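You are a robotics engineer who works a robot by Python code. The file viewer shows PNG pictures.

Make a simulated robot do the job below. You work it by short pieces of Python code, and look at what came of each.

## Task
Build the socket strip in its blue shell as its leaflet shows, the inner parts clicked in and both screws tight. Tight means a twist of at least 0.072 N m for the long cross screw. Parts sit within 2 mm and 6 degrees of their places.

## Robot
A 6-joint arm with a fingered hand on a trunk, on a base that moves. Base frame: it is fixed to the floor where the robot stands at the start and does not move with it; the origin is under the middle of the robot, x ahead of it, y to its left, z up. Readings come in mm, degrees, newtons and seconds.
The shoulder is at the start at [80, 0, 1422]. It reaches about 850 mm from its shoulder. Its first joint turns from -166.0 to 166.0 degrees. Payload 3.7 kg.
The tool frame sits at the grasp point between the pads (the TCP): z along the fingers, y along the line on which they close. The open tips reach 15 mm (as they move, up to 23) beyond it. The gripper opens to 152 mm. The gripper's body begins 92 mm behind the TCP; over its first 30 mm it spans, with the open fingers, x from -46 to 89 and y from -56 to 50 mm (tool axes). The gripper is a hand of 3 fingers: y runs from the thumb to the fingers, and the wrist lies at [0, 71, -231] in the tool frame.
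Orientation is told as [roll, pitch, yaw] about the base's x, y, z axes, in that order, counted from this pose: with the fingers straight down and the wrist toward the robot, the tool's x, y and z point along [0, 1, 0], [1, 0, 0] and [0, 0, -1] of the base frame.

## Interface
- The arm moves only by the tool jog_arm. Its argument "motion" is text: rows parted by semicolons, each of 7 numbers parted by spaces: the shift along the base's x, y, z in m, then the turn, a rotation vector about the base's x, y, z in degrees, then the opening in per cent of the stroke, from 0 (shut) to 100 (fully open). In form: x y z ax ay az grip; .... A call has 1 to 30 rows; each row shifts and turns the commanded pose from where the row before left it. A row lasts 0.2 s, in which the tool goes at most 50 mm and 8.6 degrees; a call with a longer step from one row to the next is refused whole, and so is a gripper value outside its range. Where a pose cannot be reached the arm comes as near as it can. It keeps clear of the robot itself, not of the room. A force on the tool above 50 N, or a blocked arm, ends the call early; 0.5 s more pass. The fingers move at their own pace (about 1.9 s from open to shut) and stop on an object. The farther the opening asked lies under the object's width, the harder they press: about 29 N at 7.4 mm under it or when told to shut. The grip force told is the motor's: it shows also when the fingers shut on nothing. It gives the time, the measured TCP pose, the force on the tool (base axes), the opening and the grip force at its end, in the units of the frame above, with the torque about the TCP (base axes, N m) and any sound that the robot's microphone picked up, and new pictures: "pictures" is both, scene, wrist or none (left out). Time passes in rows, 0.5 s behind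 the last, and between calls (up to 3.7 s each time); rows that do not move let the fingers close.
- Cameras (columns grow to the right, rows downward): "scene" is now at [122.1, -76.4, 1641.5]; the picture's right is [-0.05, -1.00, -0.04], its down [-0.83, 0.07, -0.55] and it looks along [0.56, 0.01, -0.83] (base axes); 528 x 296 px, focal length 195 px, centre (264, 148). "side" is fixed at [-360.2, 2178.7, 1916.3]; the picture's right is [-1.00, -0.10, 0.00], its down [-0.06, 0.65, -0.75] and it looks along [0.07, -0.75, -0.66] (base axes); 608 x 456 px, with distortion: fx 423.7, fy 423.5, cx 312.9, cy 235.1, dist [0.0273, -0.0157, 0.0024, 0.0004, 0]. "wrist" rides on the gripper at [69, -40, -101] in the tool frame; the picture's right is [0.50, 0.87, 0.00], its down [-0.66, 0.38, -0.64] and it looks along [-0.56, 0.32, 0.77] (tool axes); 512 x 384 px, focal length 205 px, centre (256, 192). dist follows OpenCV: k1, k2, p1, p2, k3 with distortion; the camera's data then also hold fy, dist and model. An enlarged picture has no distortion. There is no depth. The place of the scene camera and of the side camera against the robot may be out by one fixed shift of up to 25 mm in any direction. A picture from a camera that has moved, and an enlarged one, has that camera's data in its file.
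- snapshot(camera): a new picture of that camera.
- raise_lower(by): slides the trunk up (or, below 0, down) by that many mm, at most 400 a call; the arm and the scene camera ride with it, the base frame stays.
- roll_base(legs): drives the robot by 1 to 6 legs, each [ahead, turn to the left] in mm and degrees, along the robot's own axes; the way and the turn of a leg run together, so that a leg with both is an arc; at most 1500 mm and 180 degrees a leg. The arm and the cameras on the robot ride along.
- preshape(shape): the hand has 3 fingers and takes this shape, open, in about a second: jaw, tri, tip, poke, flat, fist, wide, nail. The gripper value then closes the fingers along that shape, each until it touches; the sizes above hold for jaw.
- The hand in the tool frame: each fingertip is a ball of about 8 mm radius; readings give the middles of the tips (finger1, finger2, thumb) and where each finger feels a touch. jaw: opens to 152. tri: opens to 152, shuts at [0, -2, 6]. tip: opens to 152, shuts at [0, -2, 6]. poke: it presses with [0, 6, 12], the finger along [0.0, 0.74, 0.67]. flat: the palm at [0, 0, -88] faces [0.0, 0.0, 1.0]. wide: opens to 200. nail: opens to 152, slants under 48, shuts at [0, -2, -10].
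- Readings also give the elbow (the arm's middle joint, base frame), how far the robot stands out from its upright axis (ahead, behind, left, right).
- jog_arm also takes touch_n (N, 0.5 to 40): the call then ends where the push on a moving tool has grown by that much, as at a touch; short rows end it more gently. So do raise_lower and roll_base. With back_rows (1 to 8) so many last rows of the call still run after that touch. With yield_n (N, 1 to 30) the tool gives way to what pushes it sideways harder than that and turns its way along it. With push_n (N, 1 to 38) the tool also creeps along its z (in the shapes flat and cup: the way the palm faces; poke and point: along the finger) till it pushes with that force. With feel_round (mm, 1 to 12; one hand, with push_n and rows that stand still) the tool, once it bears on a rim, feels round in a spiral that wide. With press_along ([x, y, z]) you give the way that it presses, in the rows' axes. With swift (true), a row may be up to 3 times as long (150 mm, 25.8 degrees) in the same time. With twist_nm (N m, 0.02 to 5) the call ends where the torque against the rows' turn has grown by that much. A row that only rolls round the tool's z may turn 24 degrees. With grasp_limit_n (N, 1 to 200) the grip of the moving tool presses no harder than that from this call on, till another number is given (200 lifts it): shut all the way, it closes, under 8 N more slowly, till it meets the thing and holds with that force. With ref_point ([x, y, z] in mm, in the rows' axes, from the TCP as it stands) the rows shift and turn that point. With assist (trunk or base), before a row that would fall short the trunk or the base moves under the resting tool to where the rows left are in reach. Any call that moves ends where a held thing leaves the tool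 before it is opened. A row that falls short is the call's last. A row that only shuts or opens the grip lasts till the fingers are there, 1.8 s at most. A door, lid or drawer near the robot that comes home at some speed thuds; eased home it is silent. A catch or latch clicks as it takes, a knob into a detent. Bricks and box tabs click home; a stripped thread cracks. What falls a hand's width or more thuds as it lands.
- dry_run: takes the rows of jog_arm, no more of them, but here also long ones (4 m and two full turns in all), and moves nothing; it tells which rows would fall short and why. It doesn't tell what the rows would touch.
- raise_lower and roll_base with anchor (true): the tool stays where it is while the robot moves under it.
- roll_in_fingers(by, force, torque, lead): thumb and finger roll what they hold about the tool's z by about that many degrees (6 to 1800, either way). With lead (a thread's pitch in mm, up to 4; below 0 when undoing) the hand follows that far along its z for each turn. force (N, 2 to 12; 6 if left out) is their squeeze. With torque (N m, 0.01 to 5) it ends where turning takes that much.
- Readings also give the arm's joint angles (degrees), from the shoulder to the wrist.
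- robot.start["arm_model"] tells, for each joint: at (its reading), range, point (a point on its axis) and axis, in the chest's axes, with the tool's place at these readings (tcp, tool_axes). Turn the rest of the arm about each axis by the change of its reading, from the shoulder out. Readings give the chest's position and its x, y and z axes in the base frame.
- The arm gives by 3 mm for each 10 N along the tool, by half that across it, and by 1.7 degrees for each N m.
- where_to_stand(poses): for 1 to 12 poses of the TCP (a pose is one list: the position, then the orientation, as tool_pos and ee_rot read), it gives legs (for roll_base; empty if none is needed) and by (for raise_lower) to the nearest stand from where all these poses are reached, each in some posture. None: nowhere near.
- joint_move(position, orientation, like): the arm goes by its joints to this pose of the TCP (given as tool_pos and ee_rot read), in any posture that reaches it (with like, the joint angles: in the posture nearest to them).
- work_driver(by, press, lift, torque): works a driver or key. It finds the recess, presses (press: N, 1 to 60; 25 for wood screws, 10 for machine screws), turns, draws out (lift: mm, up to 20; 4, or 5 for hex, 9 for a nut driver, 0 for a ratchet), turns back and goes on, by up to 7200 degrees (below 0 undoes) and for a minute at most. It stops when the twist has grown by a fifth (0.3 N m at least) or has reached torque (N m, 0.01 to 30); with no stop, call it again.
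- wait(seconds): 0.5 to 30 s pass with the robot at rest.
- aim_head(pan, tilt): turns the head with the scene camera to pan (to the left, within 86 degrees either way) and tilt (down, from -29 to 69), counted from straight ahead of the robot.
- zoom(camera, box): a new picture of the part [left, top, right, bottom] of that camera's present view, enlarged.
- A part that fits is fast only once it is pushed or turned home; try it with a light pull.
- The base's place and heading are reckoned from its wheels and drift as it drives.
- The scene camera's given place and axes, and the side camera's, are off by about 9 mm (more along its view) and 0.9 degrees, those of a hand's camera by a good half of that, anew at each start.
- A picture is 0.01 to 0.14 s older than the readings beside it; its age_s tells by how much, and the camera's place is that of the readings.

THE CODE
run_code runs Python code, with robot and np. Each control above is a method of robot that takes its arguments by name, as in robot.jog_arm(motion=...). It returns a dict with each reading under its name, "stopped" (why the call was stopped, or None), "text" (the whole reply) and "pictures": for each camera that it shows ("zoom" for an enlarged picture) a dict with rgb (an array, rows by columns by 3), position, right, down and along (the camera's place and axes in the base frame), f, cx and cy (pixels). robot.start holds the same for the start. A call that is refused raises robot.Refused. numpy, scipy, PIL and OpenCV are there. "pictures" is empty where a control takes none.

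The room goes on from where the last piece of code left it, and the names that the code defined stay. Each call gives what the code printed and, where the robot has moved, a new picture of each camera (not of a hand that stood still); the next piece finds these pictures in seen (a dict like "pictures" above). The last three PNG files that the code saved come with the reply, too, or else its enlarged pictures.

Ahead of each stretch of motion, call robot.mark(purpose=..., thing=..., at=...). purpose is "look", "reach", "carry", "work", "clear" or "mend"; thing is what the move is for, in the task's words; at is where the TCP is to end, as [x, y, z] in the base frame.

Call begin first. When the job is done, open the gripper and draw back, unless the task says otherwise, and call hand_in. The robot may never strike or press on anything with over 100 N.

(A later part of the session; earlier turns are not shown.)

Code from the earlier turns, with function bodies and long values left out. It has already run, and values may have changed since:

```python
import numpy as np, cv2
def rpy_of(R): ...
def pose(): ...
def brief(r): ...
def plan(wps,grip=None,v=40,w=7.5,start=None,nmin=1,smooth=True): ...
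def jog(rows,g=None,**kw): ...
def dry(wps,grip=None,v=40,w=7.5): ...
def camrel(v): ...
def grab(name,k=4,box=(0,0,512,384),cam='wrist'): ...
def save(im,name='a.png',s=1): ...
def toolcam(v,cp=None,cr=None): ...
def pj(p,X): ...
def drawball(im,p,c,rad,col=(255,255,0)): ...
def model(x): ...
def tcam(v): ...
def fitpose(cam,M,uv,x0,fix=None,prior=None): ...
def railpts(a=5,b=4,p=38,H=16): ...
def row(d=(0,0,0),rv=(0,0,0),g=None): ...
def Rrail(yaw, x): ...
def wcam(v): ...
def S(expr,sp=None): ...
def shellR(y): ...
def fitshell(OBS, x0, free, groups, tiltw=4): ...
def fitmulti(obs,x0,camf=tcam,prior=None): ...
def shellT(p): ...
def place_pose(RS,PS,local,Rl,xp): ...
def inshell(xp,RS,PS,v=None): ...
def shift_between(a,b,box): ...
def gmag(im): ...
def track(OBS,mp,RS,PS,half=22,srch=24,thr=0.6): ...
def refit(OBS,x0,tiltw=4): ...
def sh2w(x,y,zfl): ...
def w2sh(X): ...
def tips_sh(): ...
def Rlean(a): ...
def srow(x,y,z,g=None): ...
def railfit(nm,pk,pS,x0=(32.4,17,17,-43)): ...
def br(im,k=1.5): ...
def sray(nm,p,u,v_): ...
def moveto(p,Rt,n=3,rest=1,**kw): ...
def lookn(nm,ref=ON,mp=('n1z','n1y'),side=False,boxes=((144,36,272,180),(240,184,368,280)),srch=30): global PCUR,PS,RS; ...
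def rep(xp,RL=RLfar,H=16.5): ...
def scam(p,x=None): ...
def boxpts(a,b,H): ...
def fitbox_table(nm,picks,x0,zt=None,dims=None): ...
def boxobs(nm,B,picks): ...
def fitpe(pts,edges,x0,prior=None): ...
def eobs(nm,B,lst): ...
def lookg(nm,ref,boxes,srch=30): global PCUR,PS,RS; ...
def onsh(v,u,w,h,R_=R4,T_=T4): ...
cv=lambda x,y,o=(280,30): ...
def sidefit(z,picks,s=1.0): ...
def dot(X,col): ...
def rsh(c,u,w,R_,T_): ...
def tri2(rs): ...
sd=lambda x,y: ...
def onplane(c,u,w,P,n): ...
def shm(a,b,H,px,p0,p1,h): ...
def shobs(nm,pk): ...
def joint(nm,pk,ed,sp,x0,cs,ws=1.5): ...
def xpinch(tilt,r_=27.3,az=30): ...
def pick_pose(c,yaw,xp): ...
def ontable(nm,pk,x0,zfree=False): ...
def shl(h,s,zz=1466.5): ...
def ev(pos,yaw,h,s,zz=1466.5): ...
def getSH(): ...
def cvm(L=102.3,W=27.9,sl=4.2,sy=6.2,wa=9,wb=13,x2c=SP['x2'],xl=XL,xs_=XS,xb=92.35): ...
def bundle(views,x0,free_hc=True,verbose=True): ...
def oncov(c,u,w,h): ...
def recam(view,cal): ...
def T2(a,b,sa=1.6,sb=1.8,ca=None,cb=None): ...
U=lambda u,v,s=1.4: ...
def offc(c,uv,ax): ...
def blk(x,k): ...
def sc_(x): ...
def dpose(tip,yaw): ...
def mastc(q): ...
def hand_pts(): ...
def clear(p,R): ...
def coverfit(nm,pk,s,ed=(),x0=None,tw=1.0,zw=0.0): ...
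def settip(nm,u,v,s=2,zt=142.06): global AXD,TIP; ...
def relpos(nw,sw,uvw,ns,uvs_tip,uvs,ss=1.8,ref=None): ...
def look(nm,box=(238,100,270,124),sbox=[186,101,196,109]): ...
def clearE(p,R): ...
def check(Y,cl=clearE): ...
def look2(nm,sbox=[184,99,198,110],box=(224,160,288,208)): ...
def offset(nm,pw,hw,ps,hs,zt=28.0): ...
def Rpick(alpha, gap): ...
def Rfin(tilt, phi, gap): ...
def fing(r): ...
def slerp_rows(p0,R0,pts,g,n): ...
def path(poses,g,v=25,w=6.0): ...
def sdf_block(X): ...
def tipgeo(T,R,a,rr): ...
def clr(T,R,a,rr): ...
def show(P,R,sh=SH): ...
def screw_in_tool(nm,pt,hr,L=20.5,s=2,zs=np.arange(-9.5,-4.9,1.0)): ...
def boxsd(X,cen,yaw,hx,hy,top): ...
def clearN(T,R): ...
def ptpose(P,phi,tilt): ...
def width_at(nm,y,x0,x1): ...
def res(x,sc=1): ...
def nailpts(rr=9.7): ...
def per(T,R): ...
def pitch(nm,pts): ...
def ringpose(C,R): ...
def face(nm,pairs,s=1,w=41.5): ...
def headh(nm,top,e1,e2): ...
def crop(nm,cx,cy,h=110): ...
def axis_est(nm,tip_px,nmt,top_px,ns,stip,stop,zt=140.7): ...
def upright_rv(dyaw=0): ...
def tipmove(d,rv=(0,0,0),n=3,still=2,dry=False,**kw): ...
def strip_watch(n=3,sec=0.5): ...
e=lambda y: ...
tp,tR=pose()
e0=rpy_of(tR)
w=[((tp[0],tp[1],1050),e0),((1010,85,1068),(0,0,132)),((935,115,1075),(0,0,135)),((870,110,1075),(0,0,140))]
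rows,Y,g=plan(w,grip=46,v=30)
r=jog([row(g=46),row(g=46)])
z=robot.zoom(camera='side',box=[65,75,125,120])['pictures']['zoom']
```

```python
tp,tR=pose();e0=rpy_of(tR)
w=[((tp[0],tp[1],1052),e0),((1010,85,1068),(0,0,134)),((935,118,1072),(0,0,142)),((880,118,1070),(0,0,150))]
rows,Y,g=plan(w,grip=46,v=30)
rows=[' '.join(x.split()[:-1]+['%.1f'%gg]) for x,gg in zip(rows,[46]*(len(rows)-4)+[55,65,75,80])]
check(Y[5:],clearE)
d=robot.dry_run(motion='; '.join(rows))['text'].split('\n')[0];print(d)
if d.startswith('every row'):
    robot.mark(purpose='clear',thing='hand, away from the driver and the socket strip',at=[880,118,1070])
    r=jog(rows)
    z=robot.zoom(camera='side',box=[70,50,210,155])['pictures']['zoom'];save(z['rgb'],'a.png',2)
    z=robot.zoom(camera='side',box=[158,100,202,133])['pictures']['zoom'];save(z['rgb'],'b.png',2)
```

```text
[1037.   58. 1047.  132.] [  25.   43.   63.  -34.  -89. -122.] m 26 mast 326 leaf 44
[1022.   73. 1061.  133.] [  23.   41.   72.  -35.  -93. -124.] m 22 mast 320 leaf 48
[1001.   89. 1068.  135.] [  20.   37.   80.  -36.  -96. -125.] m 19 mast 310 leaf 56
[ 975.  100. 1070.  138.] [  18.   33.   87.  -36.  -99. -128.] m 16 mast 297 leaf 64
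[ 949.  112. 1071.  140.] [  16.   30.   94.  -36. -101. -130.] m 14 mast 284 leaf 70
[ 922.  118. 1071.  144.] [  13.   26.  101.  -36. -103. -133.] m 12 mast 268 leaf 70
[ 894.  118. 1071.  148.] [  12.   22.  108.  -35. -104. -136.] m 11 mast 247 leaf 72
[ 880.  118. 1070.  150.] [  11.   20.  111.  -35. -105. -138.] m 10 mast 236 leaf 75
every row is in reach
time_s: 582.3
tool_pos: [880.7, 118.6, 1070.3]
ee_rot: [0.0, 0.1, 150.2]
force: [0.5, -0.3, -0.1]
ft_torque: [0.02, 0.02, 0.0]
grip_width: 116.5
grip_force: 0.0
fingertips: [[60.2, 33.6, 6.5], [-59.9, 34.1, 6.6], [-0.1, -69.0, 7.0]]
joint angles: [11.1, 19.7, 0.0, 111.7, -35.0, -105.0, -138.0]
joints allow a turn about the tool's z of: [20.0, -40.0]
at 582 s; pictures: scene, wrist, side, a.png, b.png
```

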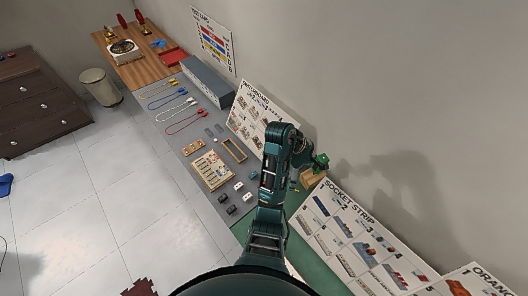

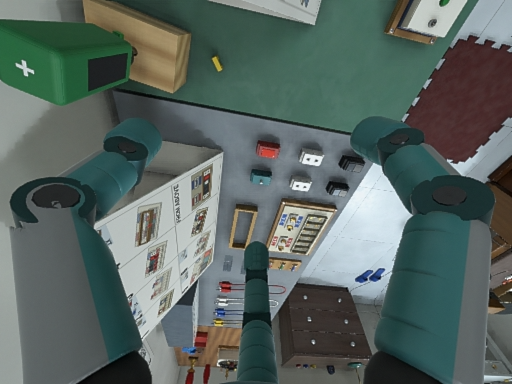

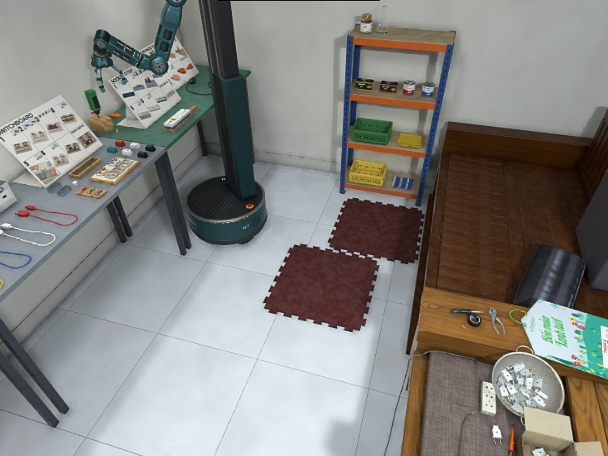

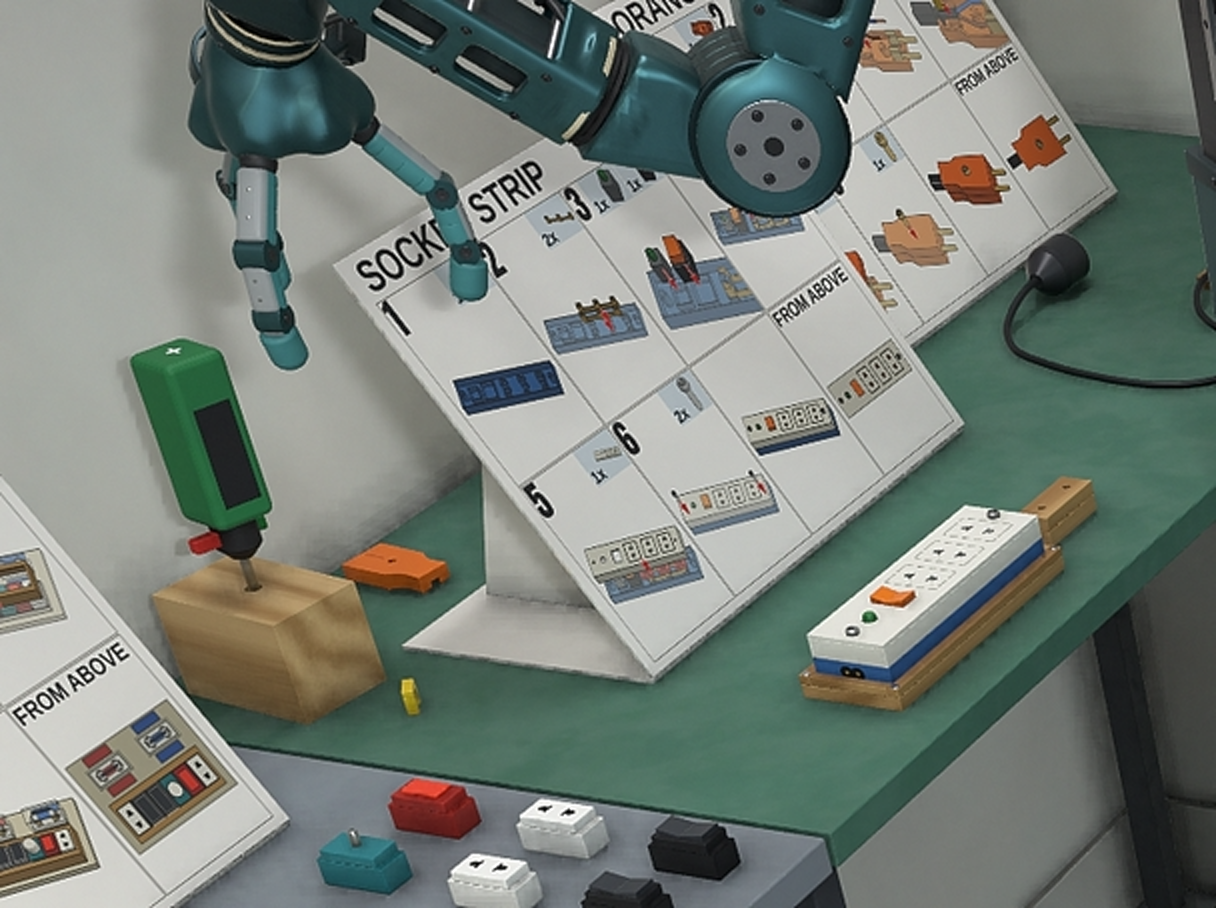

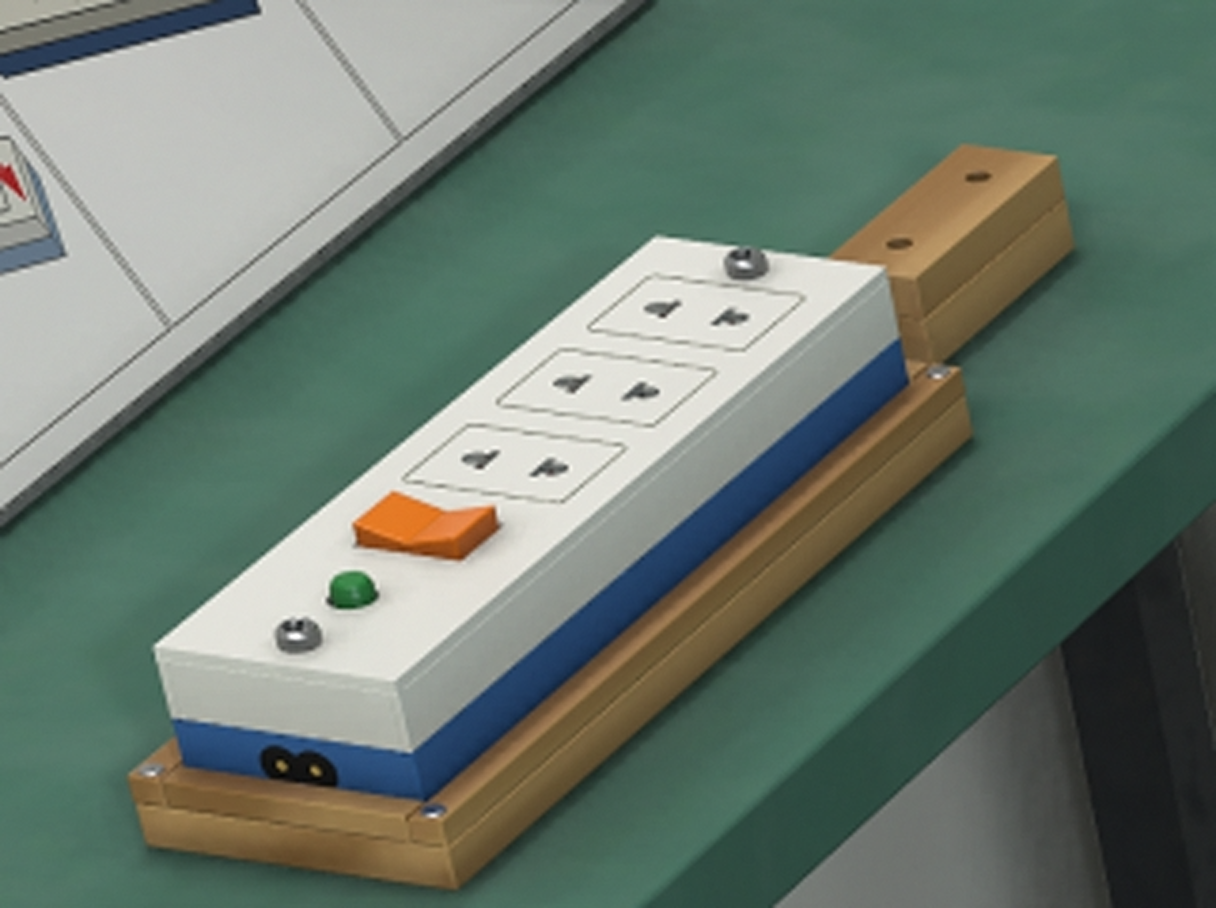

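```python
a=robot.start['pictures']['side']['rgb'];b=robot.snapshot(camera='side')['pictures']['side']['rgb']
ca=cv2.resize(a[20:220,0:270],None,fx=2.6,fy=2.6,interpolation=cv2.INTER_CUBIC);cb=cv2.resize(b[20:220,0:270],None,fx=2.6,fy=2.6,interpolation=cv2.INTER_CUBIC)
save(np.hstack([ca,cb]),'a.png',1)
A=cv2.GaussianBlur(a.astype(np.float32),(0,0),0.8);B=cv2.GaussianBlur(b.astype(np.float32),(0,0),0.8);B*=A.mean((0,1))/B.mean((0,1))
save(np.clip(np.abs(A-B)*4,0,255).astype(np.uint8),'b.png',2)
```

```text
at 582 s; pictures: a.png, b.png
```

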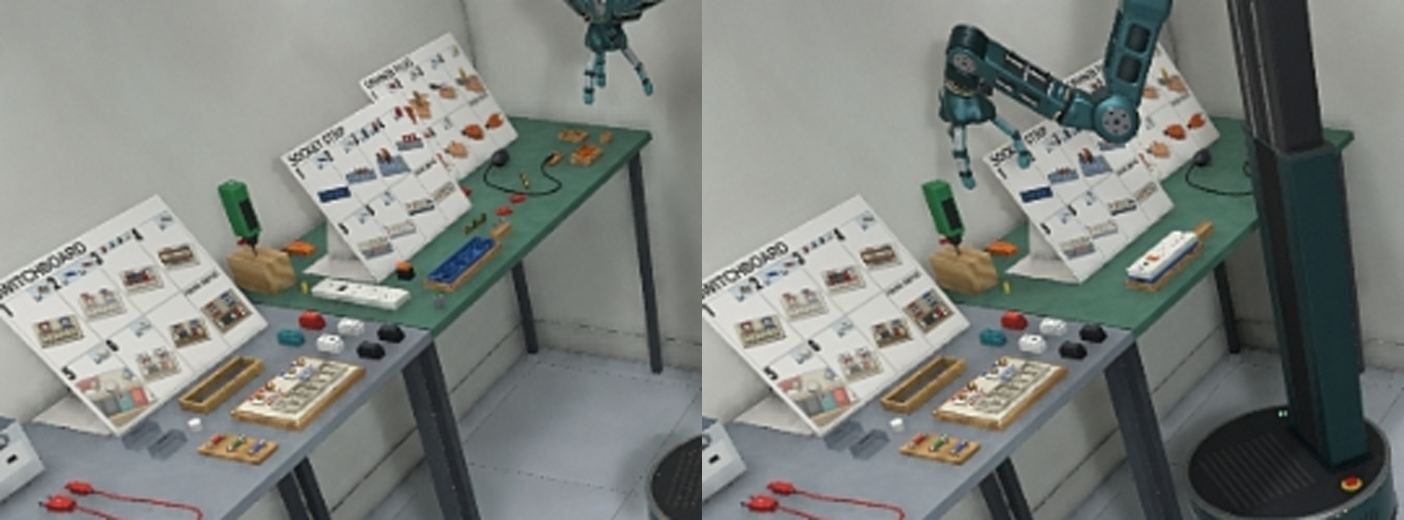

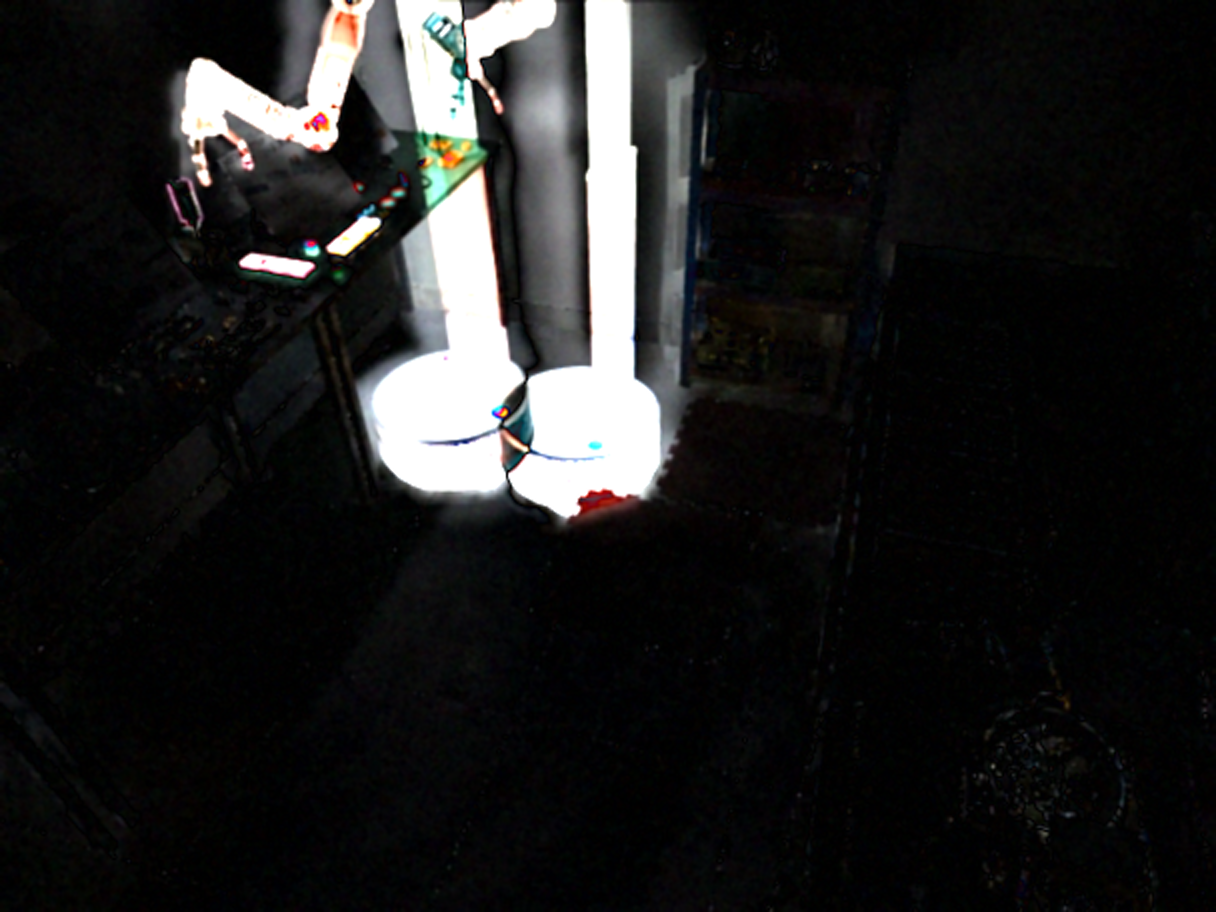

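Request:
hand_in()

```text
Handed in.
```

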